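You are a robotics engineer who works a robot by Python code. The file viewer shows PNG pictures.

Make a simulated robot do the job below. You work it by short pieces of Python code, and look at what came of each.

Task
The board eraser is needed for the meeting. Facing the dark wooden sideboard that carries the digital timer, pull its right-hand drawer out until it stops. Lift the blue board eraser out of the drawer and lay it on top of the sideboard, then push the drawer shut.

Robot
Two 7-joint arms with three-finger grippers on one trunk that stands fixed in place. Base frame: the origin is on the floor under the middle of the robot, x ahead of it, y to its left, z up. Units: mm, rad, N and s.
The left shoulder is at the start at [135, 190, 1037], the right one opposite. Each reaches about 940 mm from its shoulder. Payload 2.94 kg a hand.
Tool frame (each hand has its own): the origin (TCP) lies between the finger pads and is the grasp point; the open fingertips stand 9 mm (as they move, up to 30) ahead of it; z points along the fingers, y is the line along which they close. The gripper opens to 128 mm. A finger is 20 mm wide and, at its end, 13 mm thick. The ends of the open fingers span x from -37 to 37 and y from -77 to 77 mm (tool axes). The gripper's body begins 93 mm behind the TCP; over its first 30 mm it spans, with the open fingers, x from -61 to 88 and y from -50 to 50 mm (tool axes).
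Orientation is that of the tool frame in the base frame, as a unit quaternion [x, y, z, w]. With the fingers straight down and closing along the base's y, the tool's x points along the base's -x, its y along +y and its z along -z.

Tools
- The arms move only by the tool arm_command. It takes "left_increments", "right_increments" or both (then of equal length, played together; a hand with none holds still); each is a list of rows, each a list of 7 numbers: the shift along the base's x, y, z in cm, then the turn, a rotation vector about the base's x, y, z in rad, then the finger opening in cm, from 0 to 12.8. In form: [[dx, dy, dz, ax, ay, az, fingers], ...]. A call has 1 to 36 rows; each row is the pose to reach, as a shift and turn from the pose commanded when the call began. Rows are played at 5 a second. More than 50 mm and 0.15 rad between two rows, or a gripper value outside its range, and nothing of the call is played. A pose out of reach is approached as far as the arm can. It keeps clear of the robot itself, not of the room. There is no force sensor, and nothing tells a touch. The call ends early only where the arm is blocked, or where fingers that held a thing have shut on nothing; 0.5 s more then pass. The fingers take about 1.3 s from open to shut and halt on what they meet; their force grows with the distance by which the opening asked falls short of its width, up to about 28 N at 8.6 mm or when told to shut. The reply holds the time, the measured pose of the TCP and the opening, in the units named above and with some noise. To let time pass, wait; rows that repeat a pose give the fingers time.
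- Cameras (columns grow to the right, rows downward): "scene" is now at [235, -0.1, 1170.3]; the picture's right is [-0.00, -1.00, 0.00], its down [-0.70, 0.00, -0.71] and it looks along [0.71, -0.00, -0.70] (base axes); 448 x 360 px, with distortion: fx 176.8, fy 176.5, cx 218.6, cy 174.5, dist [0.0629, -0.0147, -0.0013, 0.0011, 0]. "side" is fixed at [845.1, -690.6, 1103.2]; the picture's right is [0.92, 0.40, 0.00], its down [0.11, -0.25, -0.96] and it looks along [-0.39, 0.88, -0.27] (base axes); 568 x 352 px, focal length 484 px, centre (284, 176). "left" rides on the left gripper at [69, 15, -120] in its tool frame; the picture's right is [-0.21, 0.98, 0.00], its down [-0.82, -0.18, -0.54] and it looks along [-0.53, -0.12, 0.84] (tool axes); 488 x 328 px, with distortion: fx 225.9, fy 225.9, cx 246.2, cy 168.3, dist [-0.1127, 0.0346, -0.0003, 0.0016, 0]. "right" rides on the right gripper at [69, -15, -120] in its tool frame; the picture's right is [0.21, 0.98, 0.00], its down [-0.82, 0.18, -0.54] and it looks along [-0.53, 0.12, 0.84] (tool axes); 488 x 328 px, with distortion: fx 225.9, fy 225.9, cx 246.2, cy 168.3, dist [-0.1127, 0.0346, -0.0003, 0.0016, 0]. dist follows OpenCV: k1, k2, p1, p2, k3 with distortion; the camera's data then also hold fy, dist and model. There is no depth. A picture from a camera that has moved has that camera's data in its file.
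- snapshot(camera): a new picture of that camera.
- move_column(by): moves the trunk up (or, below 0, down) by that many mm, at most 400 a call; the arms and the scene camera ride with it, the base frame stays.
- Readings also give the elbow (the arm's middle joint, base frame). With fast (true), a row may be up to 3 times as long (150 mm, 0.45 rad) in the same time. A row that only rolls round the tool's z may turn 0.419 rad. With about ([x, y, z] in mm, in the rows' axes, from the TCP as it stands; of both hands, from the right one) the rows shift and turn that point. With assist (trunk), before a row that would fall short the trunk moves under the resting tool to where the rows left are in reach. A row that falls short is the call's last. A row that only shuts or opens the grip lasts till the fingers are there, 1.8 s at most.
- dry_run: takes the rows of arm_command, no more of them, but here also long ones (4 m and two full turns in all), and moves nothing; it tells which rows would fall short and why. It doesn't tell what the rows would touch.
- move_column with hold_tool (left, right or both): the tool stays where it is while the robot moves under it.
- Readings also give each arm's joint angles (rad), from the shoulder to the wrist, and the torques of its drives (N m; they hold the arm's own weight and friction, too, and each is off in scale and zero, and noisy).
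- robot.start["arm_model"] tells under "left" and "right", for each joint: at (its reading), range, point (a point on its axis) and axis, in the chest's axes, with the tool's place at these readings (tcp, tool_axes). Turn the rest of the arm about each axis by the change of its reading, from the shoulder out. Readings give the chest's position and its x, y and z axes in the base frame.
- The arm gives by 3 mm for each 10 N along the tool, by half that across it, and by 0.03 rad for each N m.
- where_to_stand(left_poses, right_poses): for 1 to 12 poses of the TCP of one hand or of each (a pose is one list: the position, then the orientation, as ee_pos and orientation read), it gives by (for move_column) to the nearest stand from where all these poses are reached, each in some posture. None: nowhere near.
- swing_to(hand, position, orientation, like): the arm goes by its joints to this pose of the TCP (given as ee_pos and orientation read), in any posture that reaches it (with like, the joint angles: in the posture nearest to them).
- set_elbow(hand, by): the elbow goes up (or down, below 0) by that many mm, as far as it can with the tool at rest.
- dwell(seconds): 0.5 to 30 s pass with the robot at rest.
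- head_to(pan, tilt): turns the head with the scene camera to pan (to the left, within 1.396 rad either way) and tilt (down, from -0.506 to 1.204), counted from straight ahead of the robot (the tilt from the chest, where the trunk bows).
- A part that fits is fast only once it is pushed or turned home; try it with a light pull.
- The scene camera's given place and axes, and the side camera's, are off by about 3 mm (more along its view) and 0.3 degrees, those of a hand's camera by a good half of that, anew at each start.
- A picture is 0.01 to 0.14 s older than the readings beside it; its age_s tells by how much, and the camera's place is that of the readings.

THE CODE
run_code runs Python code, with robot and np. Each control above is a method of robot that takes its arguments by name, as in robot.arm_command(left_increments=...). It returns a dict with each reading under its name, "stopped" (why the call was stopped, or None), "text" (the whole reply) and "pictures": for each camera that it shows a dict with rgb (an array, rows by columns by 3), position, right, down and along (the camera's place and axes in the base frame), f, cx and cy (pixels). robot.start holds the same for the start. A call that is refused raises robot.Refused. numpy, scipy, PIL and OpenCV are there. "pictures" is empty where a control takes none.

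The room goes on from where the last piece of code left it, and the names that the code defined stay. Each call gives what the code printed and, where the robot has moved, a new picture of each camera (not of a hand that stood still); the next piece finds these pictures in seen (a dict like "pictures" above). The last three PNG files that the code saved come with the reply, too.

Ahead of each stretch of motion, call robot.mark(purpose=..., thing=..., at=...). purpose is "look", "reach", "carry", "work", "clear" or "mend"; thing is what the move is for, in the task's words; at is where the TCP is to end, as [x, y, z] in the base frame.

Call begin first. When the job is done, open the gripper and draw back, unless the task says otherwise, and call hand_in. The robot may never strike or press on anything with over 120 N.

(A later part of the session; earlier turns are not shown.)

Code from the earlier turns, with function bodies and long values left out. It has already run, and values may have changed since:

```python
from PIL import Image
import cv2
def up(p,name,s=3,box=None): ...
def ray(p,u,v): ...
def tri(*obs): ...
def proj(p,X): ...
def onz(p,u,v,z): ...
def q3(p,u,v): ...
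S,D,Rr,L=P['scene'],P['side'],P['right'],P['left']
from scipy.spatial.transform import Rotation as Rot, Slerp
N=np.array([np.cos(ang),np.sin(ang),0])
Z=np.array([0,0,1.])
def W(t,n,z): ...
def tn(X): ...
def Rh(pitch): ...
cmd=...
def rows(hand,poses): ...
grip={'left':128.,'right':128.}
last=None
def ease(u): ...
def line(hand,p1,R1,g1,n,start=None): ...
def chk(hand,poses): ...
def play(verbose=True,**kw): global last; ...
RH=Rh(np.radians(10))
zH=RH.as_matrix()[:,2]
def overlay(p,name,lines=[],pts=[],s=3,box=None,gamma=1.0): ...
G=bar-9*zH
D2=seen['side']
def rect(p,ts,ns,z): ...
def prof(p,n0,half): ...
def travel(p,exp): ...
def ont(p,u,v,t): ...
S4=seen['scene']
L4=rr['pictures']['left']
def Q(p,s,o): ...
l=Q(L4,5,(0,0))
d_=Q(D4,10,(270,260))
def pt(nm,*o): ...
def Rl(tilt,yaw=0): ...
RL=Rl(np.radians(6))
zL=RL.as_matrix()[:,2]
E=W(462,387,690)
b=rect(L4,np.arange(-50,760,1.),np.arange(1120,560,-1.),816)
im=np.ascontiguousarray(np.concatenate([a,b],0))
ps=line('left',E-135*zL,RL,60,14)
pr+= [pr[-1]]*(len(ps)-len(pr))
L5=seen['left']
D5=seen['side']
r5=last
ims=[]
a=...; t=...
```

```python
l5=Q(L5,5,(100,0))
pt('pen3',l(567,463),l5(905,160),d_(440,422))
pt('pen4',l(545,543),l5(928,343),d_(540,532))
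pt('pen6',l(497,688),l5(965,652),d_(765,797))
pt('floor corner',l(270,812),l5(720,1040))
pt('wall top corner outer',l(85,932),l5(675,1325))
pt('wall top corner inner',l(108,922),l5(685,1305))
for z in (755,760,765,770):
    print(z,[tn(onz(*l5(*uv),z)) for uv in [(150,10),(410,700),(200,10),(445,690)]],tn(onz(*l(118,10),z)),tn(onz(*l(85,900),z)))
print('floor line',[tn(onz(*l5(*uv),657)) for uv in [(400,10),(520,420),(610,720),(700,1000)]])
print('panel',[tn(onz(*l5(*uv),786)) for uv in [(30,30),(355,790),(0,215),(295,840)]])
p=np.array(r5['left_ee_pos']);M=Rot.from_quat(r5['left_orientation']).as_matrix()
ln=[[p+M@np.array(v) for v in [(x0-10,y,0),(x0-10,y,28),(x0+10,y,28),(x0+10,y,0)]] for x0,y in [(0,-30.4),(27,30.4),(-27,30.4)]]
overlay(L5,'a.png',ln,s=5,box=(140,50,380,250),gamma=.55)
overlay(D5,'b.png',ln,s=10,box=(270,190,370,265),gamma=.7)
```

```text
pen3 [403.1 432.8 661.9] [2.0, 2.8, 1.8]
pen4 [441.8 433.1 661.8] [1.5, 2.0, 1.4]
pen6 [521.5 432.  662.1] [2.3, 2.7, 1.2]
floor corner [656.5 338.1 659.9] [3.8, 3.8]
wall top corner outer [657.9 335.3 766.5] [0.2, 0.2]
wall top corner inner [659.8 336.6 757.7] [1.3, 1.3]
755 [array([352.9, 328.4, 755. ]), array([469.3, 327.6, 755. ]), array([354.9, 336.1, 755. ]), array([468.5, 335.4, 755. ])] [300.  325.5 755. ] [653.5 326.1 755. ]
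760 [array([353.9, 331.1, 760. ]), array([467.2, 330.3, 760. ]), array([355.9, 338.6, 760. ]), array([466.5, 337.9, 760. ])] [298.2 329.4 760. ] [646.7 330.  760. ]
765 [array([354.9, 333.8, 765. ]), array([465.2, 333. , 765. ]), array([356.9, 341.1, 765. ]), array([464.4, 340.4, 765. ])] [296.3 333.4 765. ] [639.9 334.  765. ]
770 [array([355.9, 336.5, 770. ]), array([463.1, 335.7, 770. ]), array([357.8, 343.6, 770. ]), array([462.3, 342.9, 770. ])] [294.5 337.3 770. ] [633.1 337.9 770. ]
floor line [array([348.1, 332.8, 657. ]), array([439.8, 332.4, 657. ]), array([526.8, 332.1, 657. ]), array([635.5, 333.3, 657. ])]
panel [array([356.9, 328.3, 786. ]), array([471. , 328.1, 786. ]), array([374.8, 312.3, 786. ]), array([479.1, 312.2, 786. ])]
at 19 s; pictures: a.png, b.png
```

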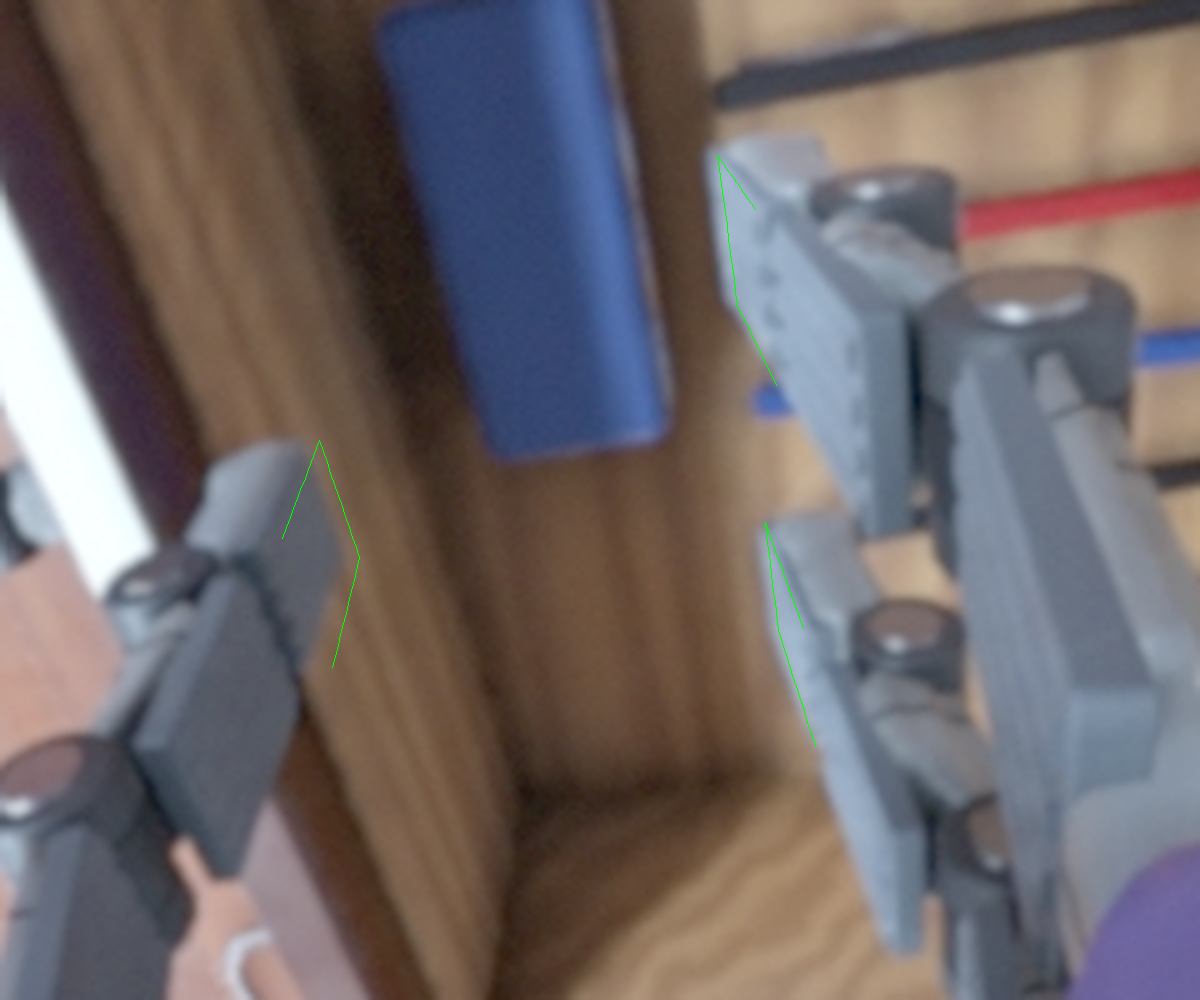

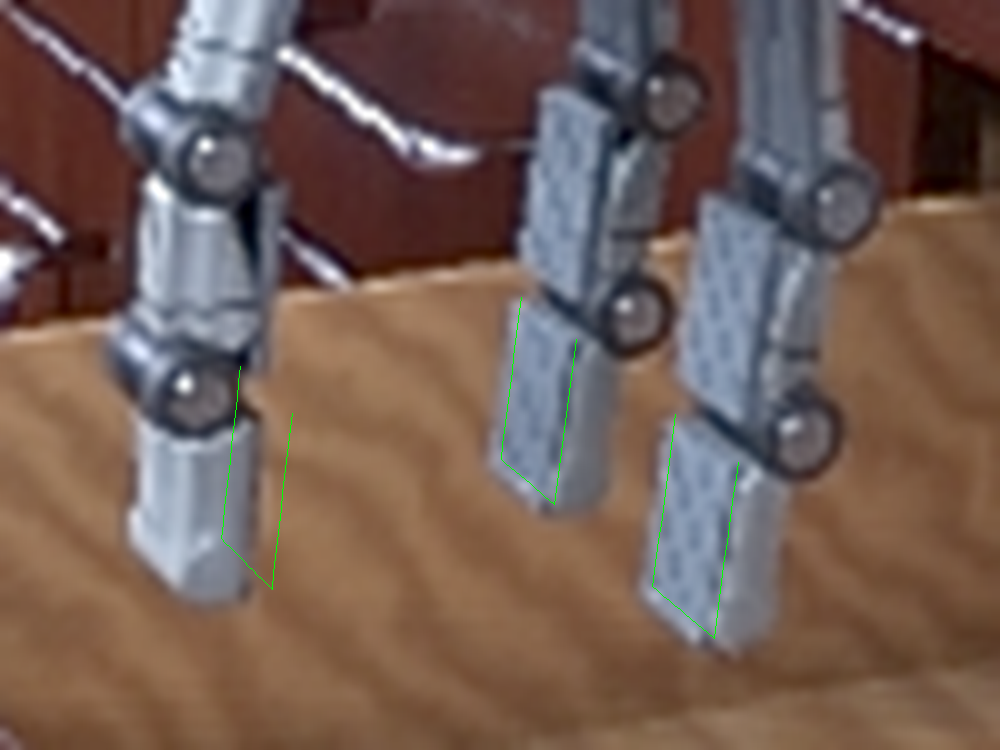

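```python
RL=Rl(np.radians(5));zL=RL.as_matrix()[:,2]
E=W(461,389,694.5)
ps=line('left',E,RL,56.5,10);ps=[(p,R,56.5) for p,R,g in ps];print(chk('left',ps))
robot.mark(purpose='reach',thing='blue board eraser',at=list(map(float,E)))
r=play(False,left=ps)
L6=robot.snapshot(camera='left')['pictures']['left'];overlay(L6,'a.png',s=3,gamma=.55)
if r['stopped'] is None and np.linalg.norm(np.array(r['left_ee_pos'])-E)<3.5:
    r=play(left=[(E,RL,0)])
```

```text
(10, np.float64(19.3), 0.003)
left tnz [460.2 390.5 693.4] err [-0.8  1.5 -1.1] rot err mrad [-5.8  5.3  0.7] grip 56.8 stopped None
left tnz [459.9 390.4 693.4] err [-1.1  1.4 -1.1] rot err mrad [-3.6  0.1  0.8] grip 49.2 stopped None
time_s: 22.6
left_ee_pos: [601.3, -48.1, 693.4]
left_orientation: [0.381, 0.923, -0.042, -0.016]
left_grip_width: 49.2
left_joint angles: [1.878, 0.726, -1.234, 1.567, 1.424, -1.489, 0.459]
left_joint torques: [30.87, 3.77, 13.23, 1.69, -0.05, 0.04, -0.04]
left_elbow: [479.5, 272.7, 951.8]
right_ee_pos: [510.2, -142.4, 710.7]
right_orientation: [0.291, 0.707, 0.597, 0.244]
right_grip_width: 10.1
right_joint angles: [0.291, 1.154, -0.291, 2.189, -2.412, -0.073, -1.508]
right_joint torques: [3.1, 10.47, 7.92, 6.13, -0.09, -0.6, -0.3]
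right_elbow: [102.3, -521.9, 854.5]
left joints allow a turn about the tool's z of: [3.316, -2.793]
trunk travel left (down, up): [-238.0, 309.0]
chest position: [86.2, -0.3, 1037.6]
chest axes: [[0.7923, -0.0001, -0.6102], [0.0, 1.0, -0.0002], [0.6102, 0.0002, 0.7923]]
head pan, tilt: [-0.002, 0.775]
at 23 s; pictures: scene, left, side, a.png
```

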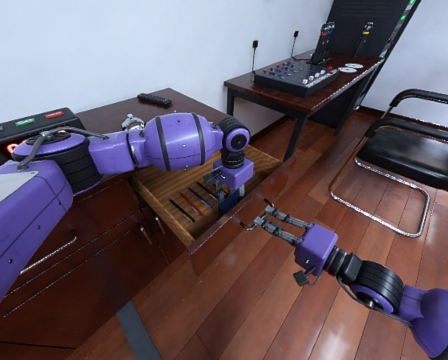

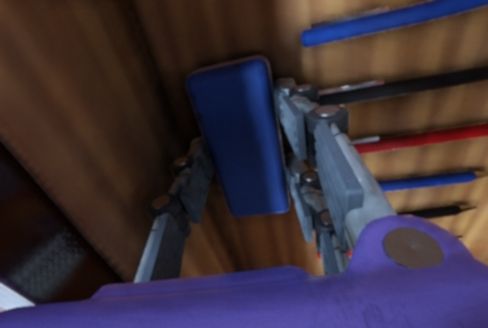

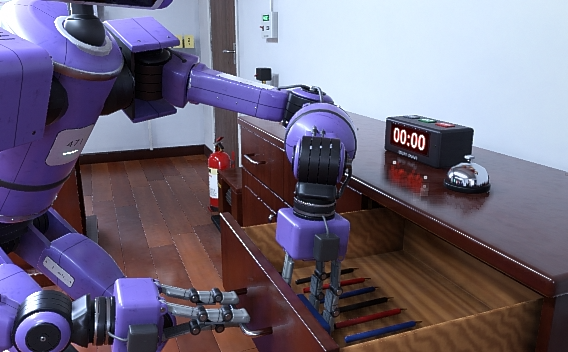

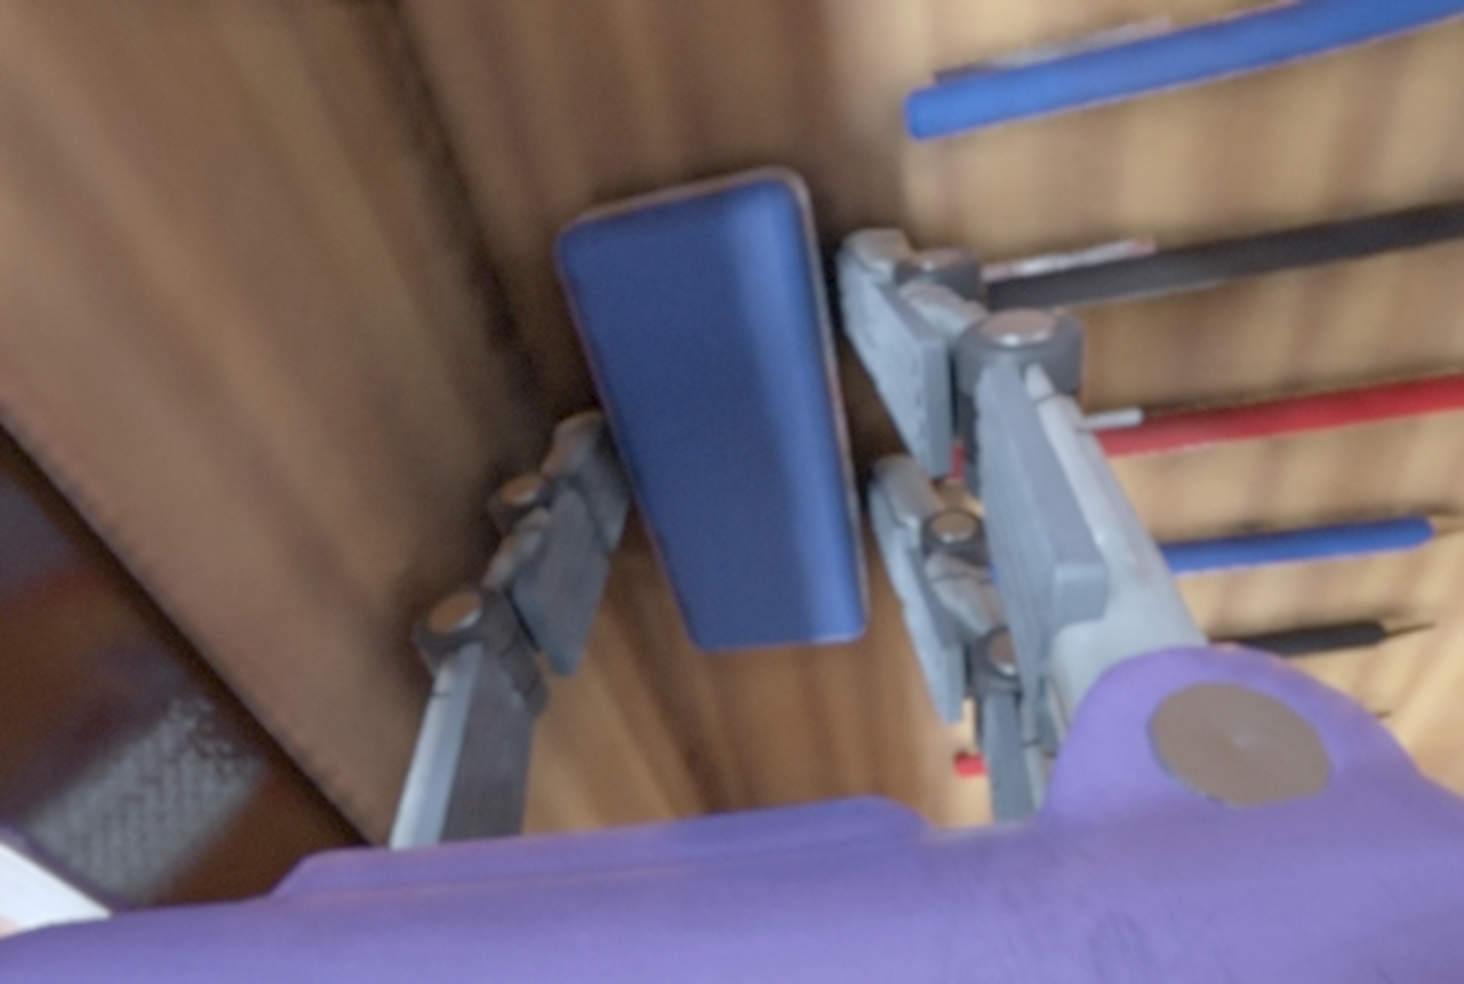

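```python
L7=seen['left']
def bez(hand,ctrl,R1,g1,n):
    p0,R0=cmd[hand];C=[p0]+list(ctrl);g0=grip[hand]
    u=np.linspace(0,1,400)[:,None];pts=[c[None]*np.ones_like(u) for c in C]
    while len(pts)>1: pts=[(1-u)*a+u*b for a,b in zip(pts[:-1],pts[1:])]
    X=pts[0];s=np.r_[0,np.cumsum(np.linalg.norm(np.diff(X,axis=0),axis=1))];s/=s[-1]
    sl=Slerp([0,1],Rot.concatenate([R0,R1]))
    return [(np.array([np.interp(a,s,X[:,k]) for k in range(3)]),sl(a),g0+(g1-g0)*a) for a in ease(np.arange(1,n+1)/n)]
PL=W(245,700,853)
ps=bez('left',[W(461,400,900),W(300,600,975),PL+27*Z],Rl(np.radians(3)),0,19);print(chk('left',ps))
print(np.array([tn(p) for p,_,_ in ps]))
t=robot.dry_run(left_increments=rows('left',ps))['text'];print(t)
if t.startswith('every'):
    robot.mark(purpose='carry',thing='blue board eraser',at=list(map(float,PL)))
    r=play(left=ps)
```

```text
(19, np.float64(40.2), 0.003)
[[461.  389.2 698.6]
 [460.7 390.2 710.2]
 [459.5 392.7 728.4]
 [456.5 397.6 751.8]
 [450.8 406.1 779. ]
 [441.6 419.1 808. ]
 [428.5 437.  836.5]
 [411.8 459.7 862.7]
 [392.1 486.1 884.8]
 [370.5 515.3 902. ]
 [348.1 546.  913.7]
 [325.9 576.8 919.7]
 [305.  606.3 920.4]
 [286.5 633.4 916.2]
 [271.1 656.7 908.4]
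 [259.3 675.5 898.8]
 [251.2 689.  889.4]
 [246.5 697.2 882.6]
 [245.  700.  880. ]]
every row is in reach
left tnz [245.  700.4 879.2] err [-0.   0.4 -0.8] rot err mrad [-1.4  0.7  4.1] grip 49.2 stopped None
time_s: 26.7
left_ee_pos: [667.9, 323.2, 879.2]
left_orientation: [0.38, 0.925, -0.025, -0.01]
left_grip_width: 49.2
left_joint angles: [1.897, 1.398, -0.997, 1.442, 1.66, -1.747, -0.264]
left_joint torques: [25.76, 7.04, 13.04, -0.07, -0.2, 0.08, -0.01]
left_elbow: [374.1, 464.8, 1064.2]
right_ee_pos: [510.2, -142.4, 710.7]
right_orientation: [0.291, 0.707, 0.597, 0.244]
right_grip_width: 10.1
right_joint angles: [0.293, 1.154, -0.295, 2.185, -2.412, -0.075, -1.51]
right_joint torques: [3.65, 13.6, 6.64, 6.07, 0.19, -1.24, -0.01]
right_elbow: [102.3, -521.9, 854.5]
left joints allow a turn about the tool's z of: [2.618, -3.142]
trunk travel left (down, up): [-238.0, 309.0]
chest position: [85.8, 0.1, 1039.0]
chest axes: [[0.7928, -0.0001, -0.6095], [0.0, 1.0, -0.0002], [0.6095, 0.0002, 0.7928]]
head pan, tilt: [-0.002, 0.775]
at 27 s; pictures: scene, left, side
```

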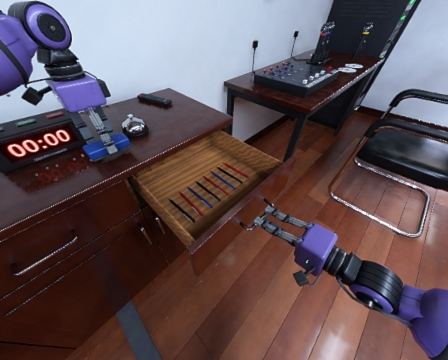

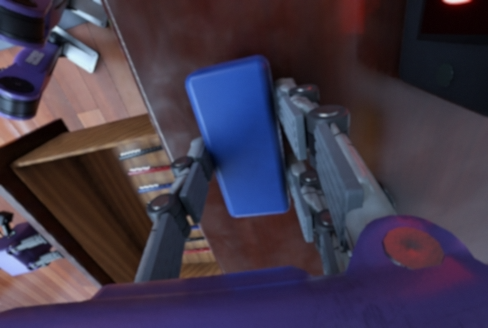

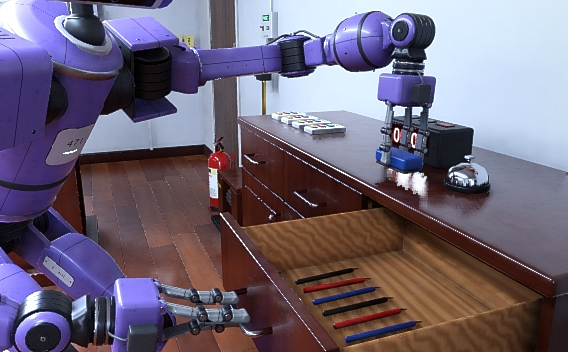

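```python
D8=seen['side'];L8=seen['left'];S8=seen['scene']
def box(t,n,z,a=56,b=25): return [W(t-a,n-b,z),W(t+a,n-b,z),W(t+a,n+b,z),W(t-a,n+b,z),W(t-a,n-b,z)]
overlay(D8,'a.png',[box(246,698,843),box(246,698,816),[W(0,618,816),W(700,618,816)]],s=14,box=(360,130,440,200),gamma=.7)
overlay(D8,'b.png',s=14,box=(360,130,440,200),gamma=.7)
Image.fromarray(np.concatenate([(255*(x['rgb'][40:240,150:330]/255.)**.6).astype(np.uint8) for x in (L6,L7,L8)],1)).resize((1620,600),Image.LANCZOS).save('c.png')
```

```text
at 27 s; pictures: a.png, b.png, c.png
```

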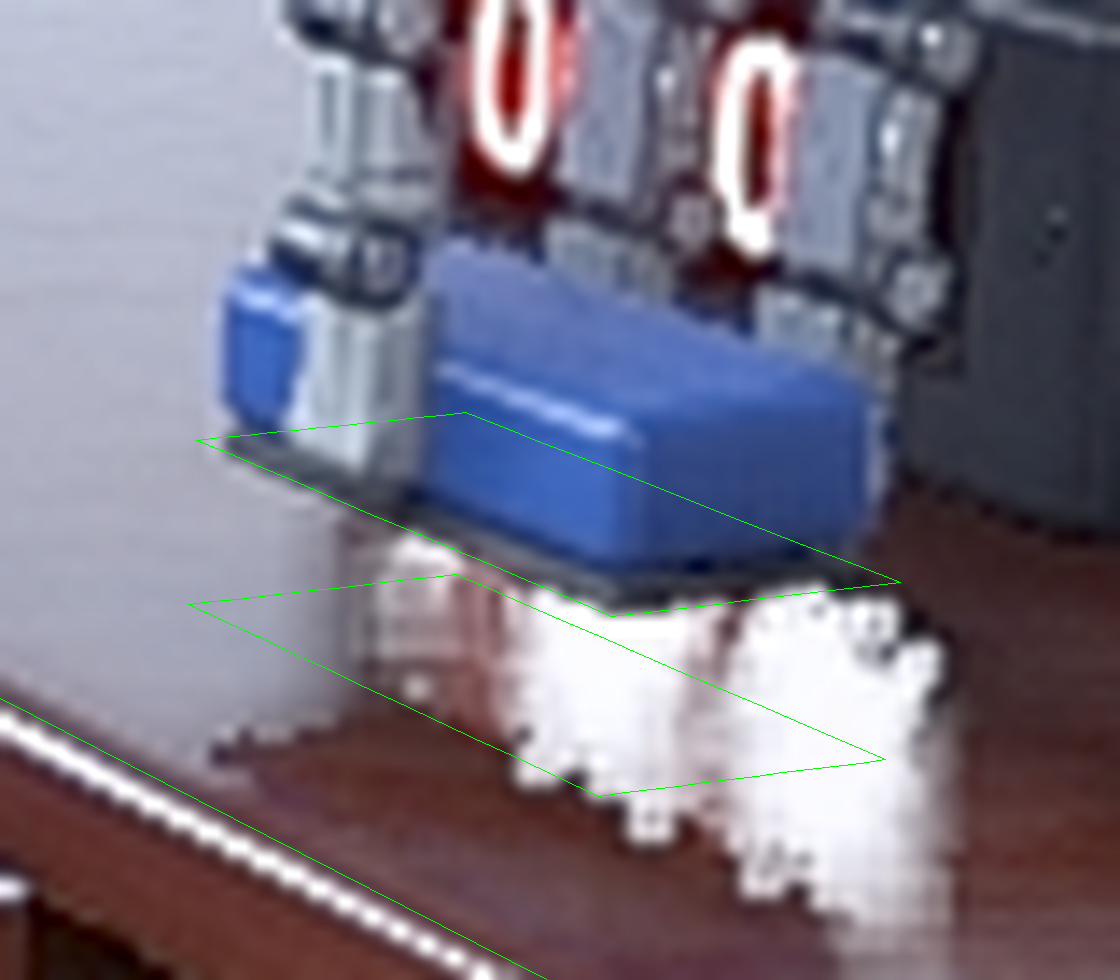

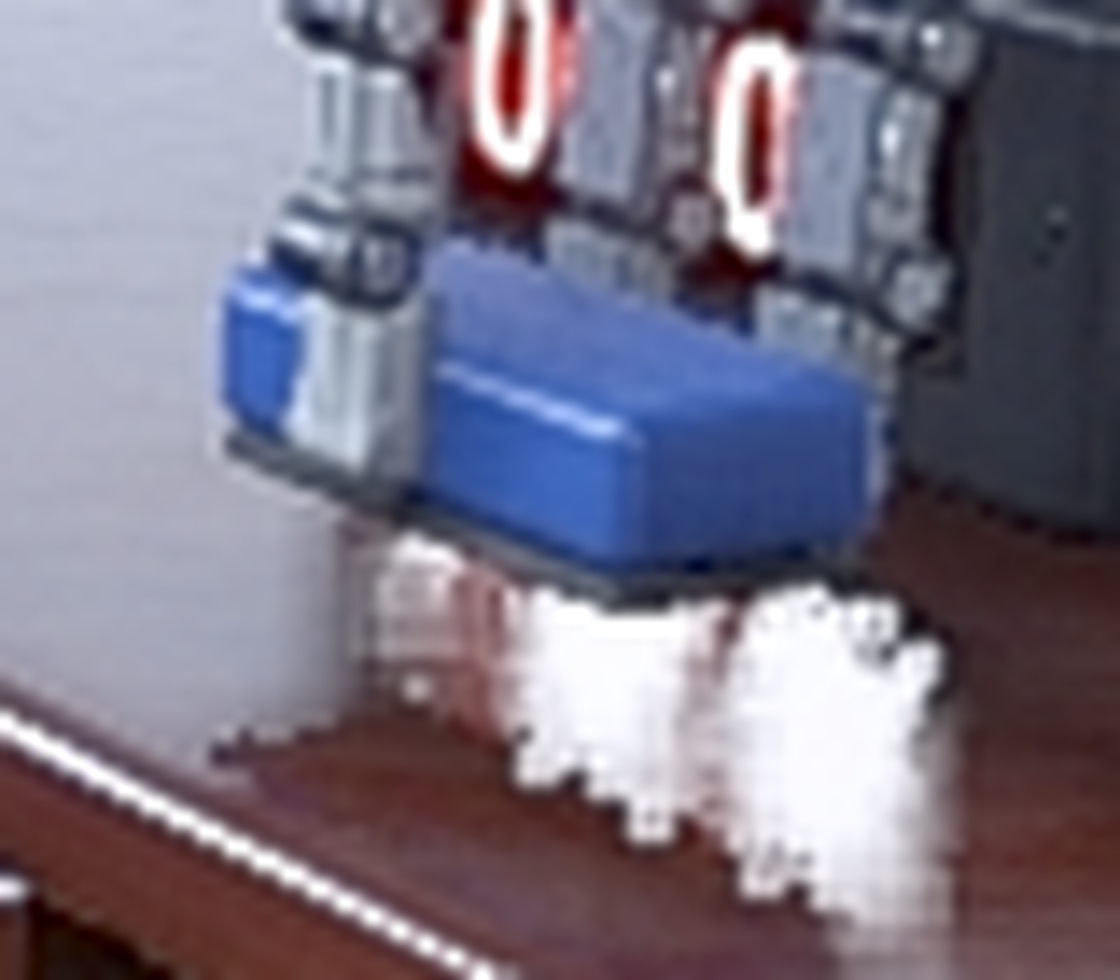

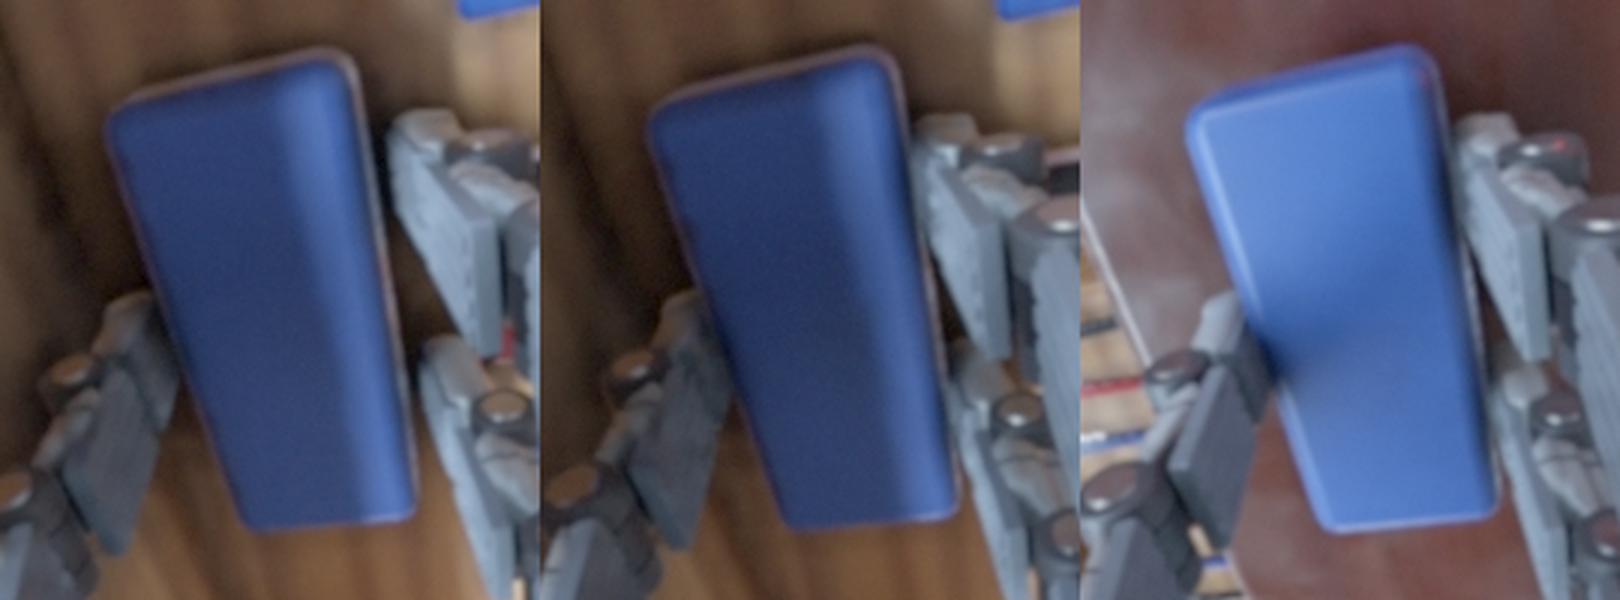

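```python
PL=W(245,700,849.5);RP=Rl(np.radians(3))
robot.mark(purpose='carry',thing='blue board eraser',at=list(map(float,PL)))
r=play(left=line('left',PL,RP,0,5))
D9=robot.snapshot(camera='side')['pictures']['side']
overlay(D9,'a.png',s=12,box=(360,135,440,205),gamma=.7)
```

```text
left tnz [245.2 700.8 857.3] err [0.2 0.8 7.8] rot err mrad [ 3.4 -3.4  7.8] grip 48.6 stopped None
time_s: 27.9
left_ee_pos: [668.4, 323.3, 857.3]
left_orientation: [0.378, 0.925, -0.022, -0.009]
left_grip_width: 48.6
left_joint angles: [1.885, 1.407, -1.04, 1.457, 1.66, -1.691, -0.262]
left_joint torques: [15.06, 4.39, 7.11, 0.8, 0.24, -0.22, 0.0]
left_elbow: [371.2, 469.7, 1055.7]
right_ee_pos: [510.2, -142.4, 710.7]
right_orientation: [0.291, 0.707, 0.597, 0.244]
right_grip_width: 10.1
right_joint angles: [0.293, 1.154, -0.29, 2.189, -2.41, -0.072, -1.508]
right_joint torques: [3.48, 13.79, 6.78, 6.27, 0.18, -1.47, -0.01]
right_elbow: [101.2, -519.5, 853.7]
left joints allow a turn about the tool's z of: [2.618, -3.142]
trunk travel left (down, up): [-238.0, 309.0]
chest position: [85.5, -0.1, 1038.8]
chest axes: [[0.7924, 0.0001, -0.61], [0.0, 1.0, 0.0002], [0.61, -0.0001, 0.7924]]
head pan, tilt: [-0.002, 0.775]
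at 28 s; pictures: scene, left, side, a.png
```

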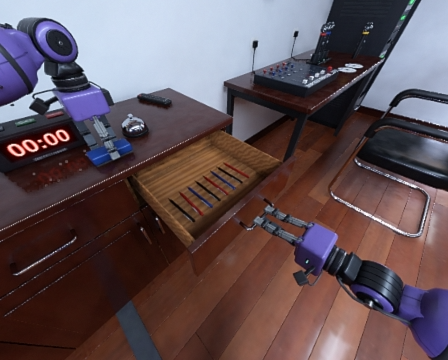

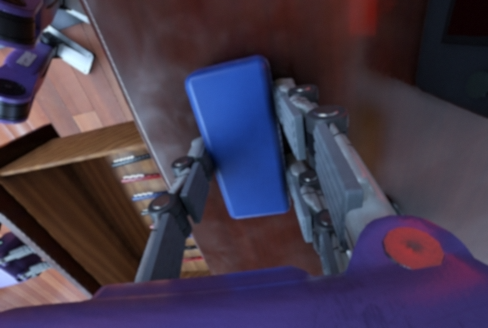

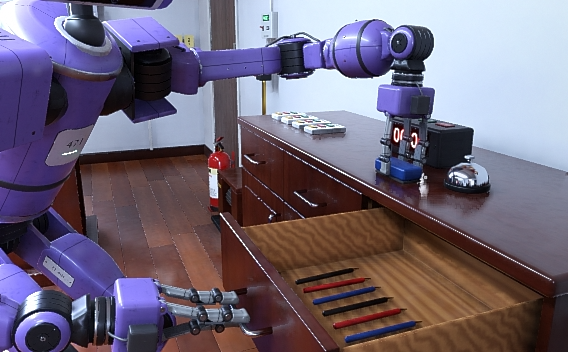

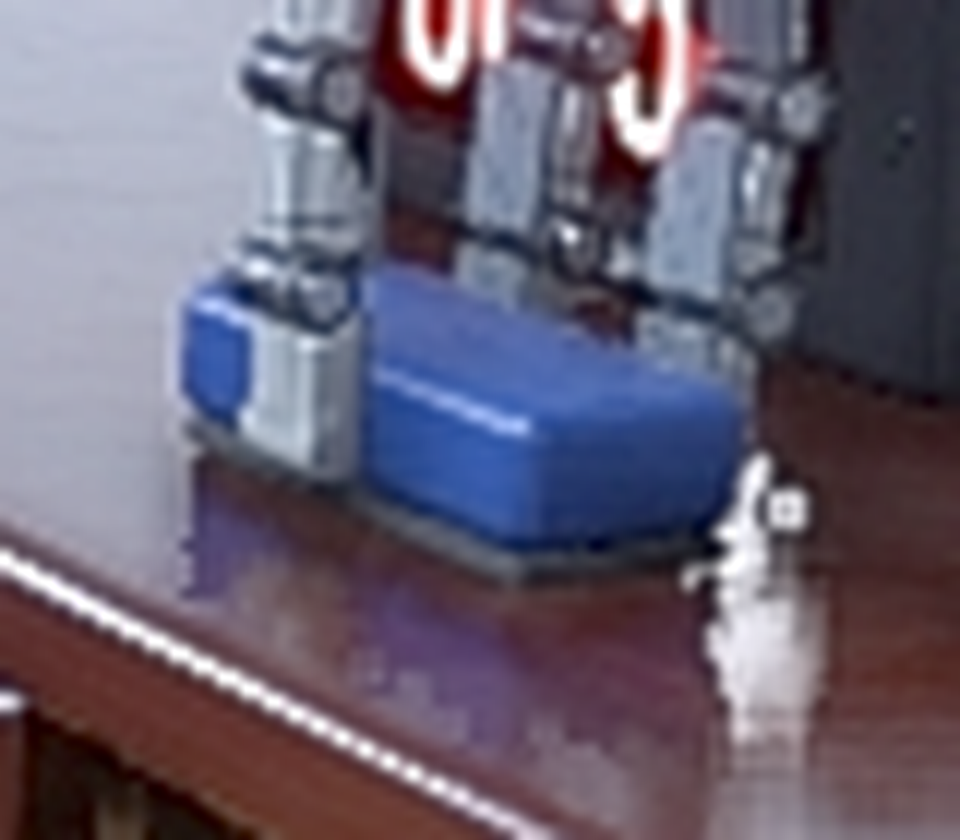

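```python
P1=W(245,700,857.5);UPL=W(235,665,965)
robot.mark(purpose='clear',thing='blue board eraser',at=list(map(float,UPL)))
r=play(False,left=[(P1,RP,0),(P1,RP,76)])
if r['left_grip_width']>68:
    ps=bez('left',[W(245,703,930),UPL],RP,76,8);print(chk('left',ps));print(np.array([tn(p) for p,_,_ in ps]))
    r=play(left=ps)
```

```text
left tnz [245.  700.8 857.4] err [-0.   0.8 -0.1] rot err mrad [-3.5  6.   7.7] grip 76.4 stopped None
(8, np.float64(21.5), 0)
[[245.  700.2 862.5]
 [244.8 700.1 875.8]
 [244.2 698.5 894.6]
 [242.9 694.3 915.6]
 [240.8 686.7 935.7]
 [238.2 677.1 951.6]
 [235.9 668.6 961.5]
 [235.  665.  965. ]]
left tnz [232.4 666.8 964.7] err [-2.6  1.8 -0.3] rot err mrad [-2.5  3.3  5.9] grip 76.4 stopped None
time_s: 31.1
left_ee_pos: [635.3, 308.3, 964.7]
left_orientation: [0.379, 0.925, -0.026, -0.011]
left_grip_width: 76.4
left_joint angles: [2.058, 1.452, -0.993, 1.522, 1.759, -1.89, -0.166]
left_joint torques: [24.05, 4.2, 12.55, -0.73, -0.03, -0.04, -0.13]
left_elbow: [361.4, 468.3, 1096.0]
right_ee_pos: [510.2, -142.5, 710.7]
right_orientation: [0.291, 0.707, 0.597, 0.244]
right_grip_width: 10.1
right_joint angles: [0.29, 1.155, -0.284, 2.194, -2.409, -0.07, -1.508]
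right_joint torques: [3.67, 13.7, 6.84, 6.06, 0.19, -1.29, 0.0]
right_elbow: [103.0, -523.9, 853.7]
left joints allow a turn about the tool's z of: [2.793, -0.698]
trunk travel left (down, up): [-238.0, 309.0]
chest position: [86.6, 0.7, 1036.4]
chest axes: [[0.7913, -0.0001, -0.6115], [0.0, 1.0, -0.0002], [0.6115, 0.0002, 0.7913]]
head pan, tilt: [-0.002, 0.775]
at 31 s; pictures: scene, left, side
```

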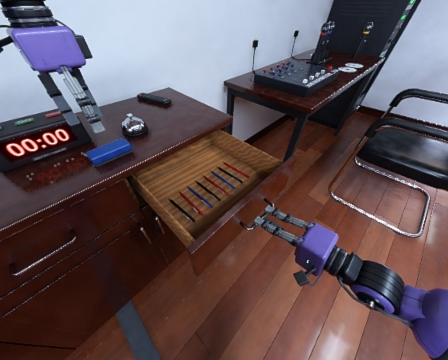

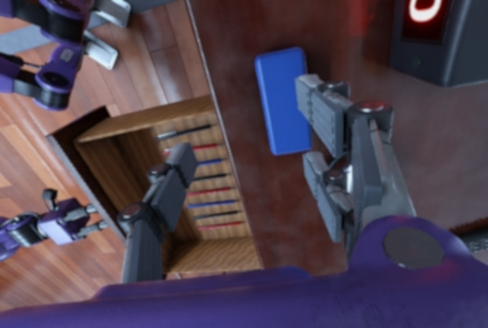

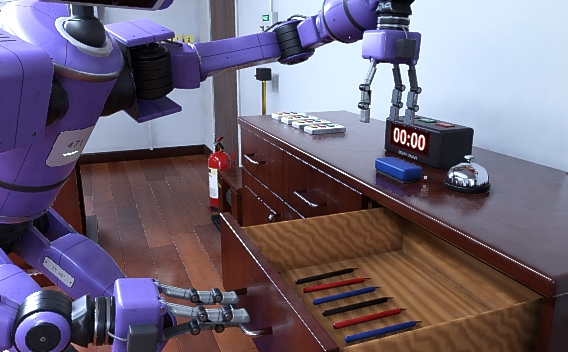

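```python
print(travel(seen['side'],311))
C=G-2*N
ps=line('right',C,RH,0,19);print(chk('right',ps))
t=robot.dry_run(right_increments=rows('right',ps))['text'];print(t)
if t.startswith('every'):
    robot.mark(purpose='work',thing='right-hand drawer',at=list(map(float,C)))
    r=play(right=ps)
    Dn=robot.snapshot(camera='side')['pictures']['side']
    Image.fromarray(np.concatenate([(255*(x['rgb'][180:352,330:568]/255.)**.6).astype(np.uint8) for x in (D2,Dn)],0)).resize((238*4,344*4),Image.LANCZOS).save('a.png')
```

```text
(311.5, np.float64(0.83))
(19, np.float64(25.1), 0)
every row is in reach
right tnz [461.6 571.  710.7] err [ 1.1 -4.7  0.8] rot err mrad [ 0.8 -1.7  3.2] grip 10.1 stopped None
time_s: 35.3
left_ee_pos: [635.0, 305.7, 966.5]
left_orientation: [0.379, 0.925, -0.026, -0.011]
left_grip_width: 76.4
left_joint angles: [2.053, 1.45, -0.995, 1.518, 1.759, -1.887, -0.168]
left_joint torques: [23.2, 4.3, 12.77, -0.76, -0.2, 0.15, -0.12]
left_elbow: [363.6, 466.9, 1097.6]
right_ee_pos: [730.0, 78.6, 710.7]
right_orientation: [0.291, 0.708, 0.595, 0.245]
right_grip_width: 10.1
right_joint angles: [1.091, 0.571, -0.559, 1.614, -2.494, 0.293, -1.569]
right_joint torques: [19.66, 3.01, 6.48, 6.8, -0.07, -1.04, -0.09]
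right_elbow: [316.9, -312.1, 737.0]
right joints allow a turn about the tool's z of: [3.665, -1.92]
trunk travel left (down, up): [-238.0, 309.0]
chest position: [84.9, -0.8, 1039.7]
chest axes: [[0.7931, 0.0004, -0.609], [0.0, 1.0, 0.0006], [0.609, -0.0005, 0.7931]]
head pan, tilt: [-0.002, 0.775]
at 35 s; pictures: scene, right, side, a.png
```

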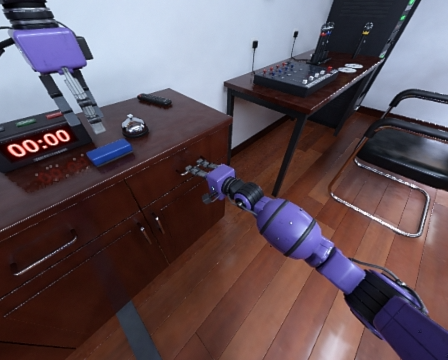

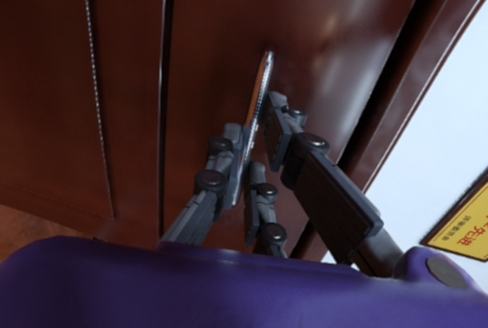

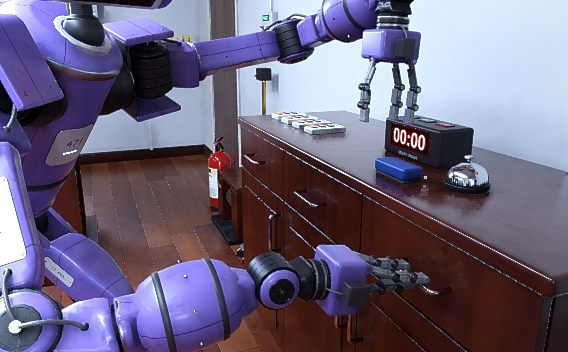

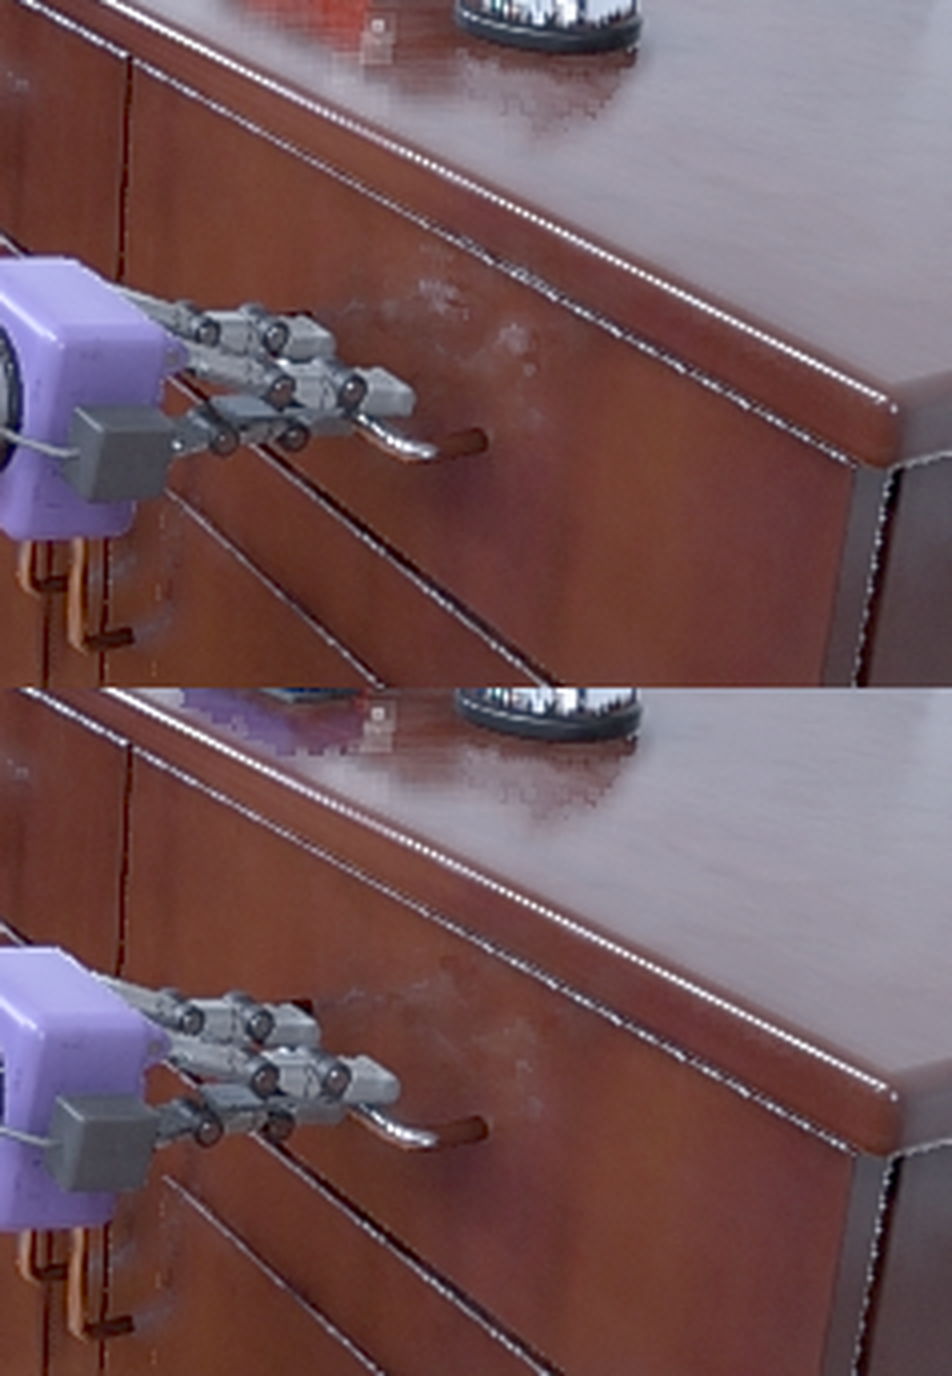

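```python
B=C-130*zH
robot.mark(purpose='clear',thing='handle of the right-hand drawer',at=list(map(float,B)))
r=play(False,right=[(C,RH,50)])
if r['right_grip_width']>40:
    r=play(right=line('right',B,RH,110,8))
Dn=robot.snapshot(camera='side')['pictures']['side'];Sn=robot.snapshot(camera='scene')['pictures']['scene']
Image.fromarray(np.concatenate([(255*(x['rgb'][100:352,230:568]/255.)**.7).astype(np.uint8) for x in (D,Dn)],1)).resize((676*3,252*3),Image.LANCZOS).save('a.png')
Image.fromarray(np.concatenate([(255*(x['rgb'][70:300,0:260]/255.)**.7).astype(np.uint8) for x in (S,Sn)],1)).resize((520*3,230*3),Image.LANCZOS).save('b.png')
g=lambda x:cv2.cvtColor(x['rgb'][250:305,380:460],cv2.COLOR_RGB2GRAY).astype(np.float32)
print('handle shift px',cv2.phaseCorrelate(g(D),g(Dn)))
```

```text
right tnz [461.6 574.6 708.3] err [ 1.1 -1.  -1.6] rot err mrad [ 0.3  1.  -2.7] grip 49.4 stopped None
right tnz [462.2 445.9 732.4] err [ 1.7 -1.7 -0. ] rot err mrad [-0.7  6.1 -1.7] grip 109.9 stopped None
time_s: 38.4
left_ee_pos: [636.9, 307.5, 964.9]
left_orientation: [0.378, 0.925, -0.028, -0.011]
left_grip_width: 76.4
left_joint angles: [2.054, 1.45, -0.995, 1.518, 1.759, -1.888, -0.168]
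left_joint torques: [24.49, 4.46, 12.4, -0.83, -0.21, 0.03, 0.05]
left_elbow: [364.1, 466.7, 1096.8]
right_ee_pos: [642.2, -10.4, 732.4]
right_orientation: [0.295, 0.709, 0.593, 0.244]
right_grip_width: 109.9
right_joint angles: [0.812, 0.77, -0.429, 1.986, -2.513, 0.344, -1.491]
right_joint torques: [13.45, 7.81, 7.88, 9.25, 0.06, -1.99, -0.22]
right_elbow: [228.8, -405.0, 743.1]
right joints allow a turn about the tool's z of: [4.189, -1.92]
trunk travel left (down, up): [-238.0, 309.0]
chest position: [85.4, -0.1, 1037.5]
chest axes: [[0.7919, 0.0, -0.6106], [0.0, 1.0, 0.0], [0.6106, 0.0, 0.7919]]
head pan, tilt: [-0.002, 0.775]
handle shift px ((-0.04308097848768, 0.042325897927092626), 0.9745745823780696)
at 38 s; pictures: scene, right, side, b.png
```

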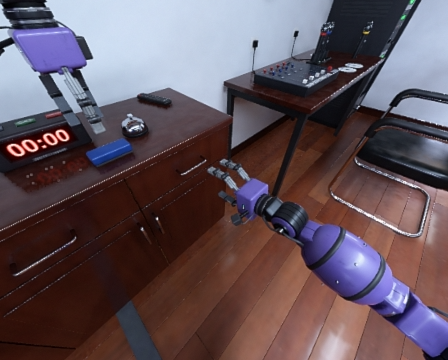

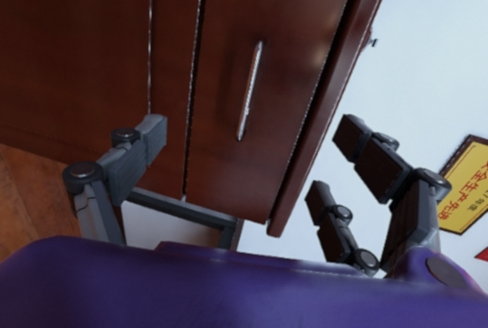

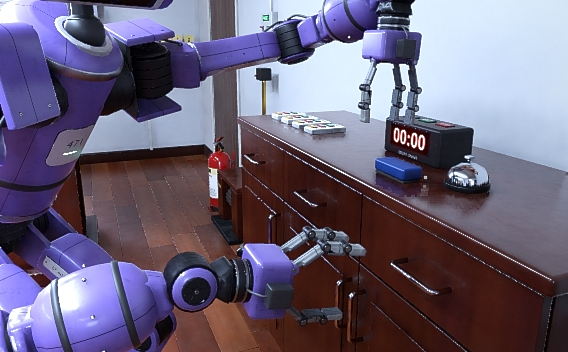

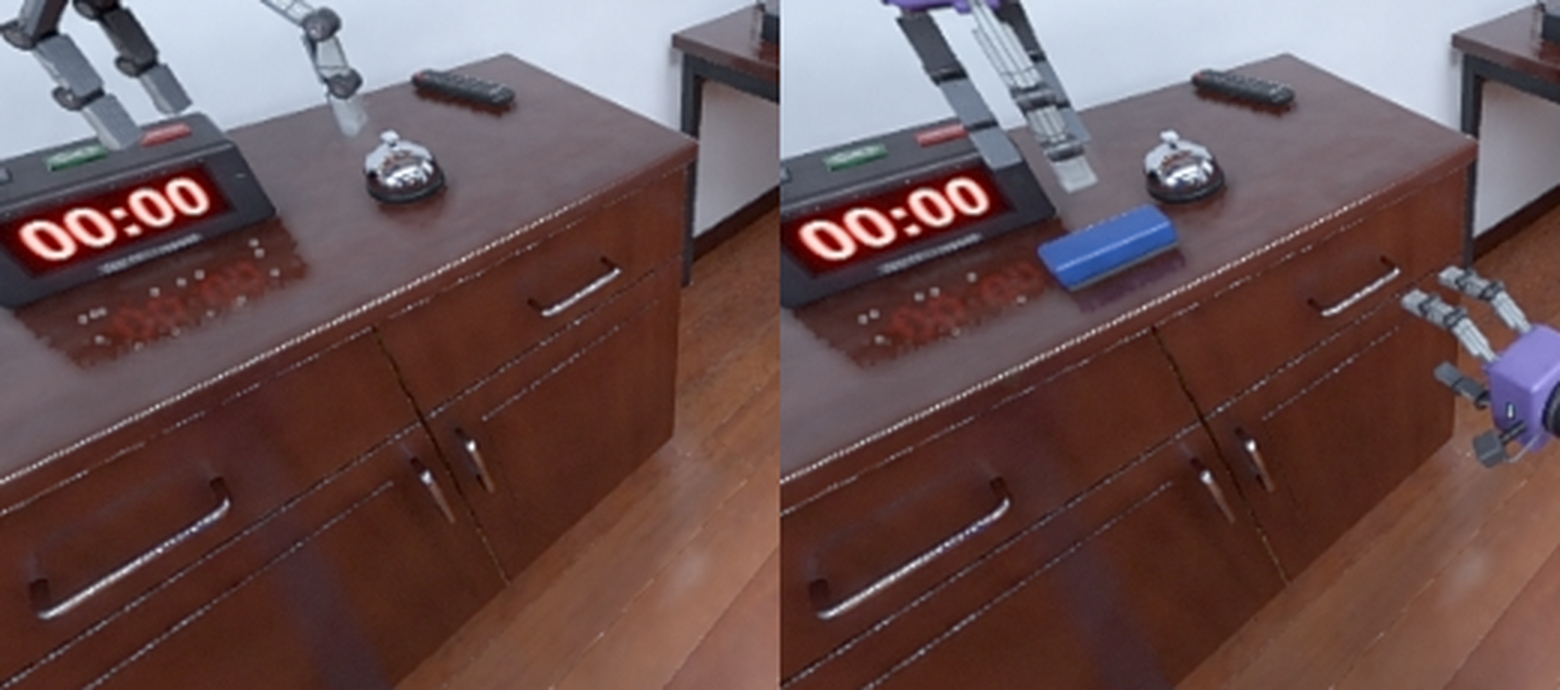

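Request:
hand_in()

```text
Handed in.
```

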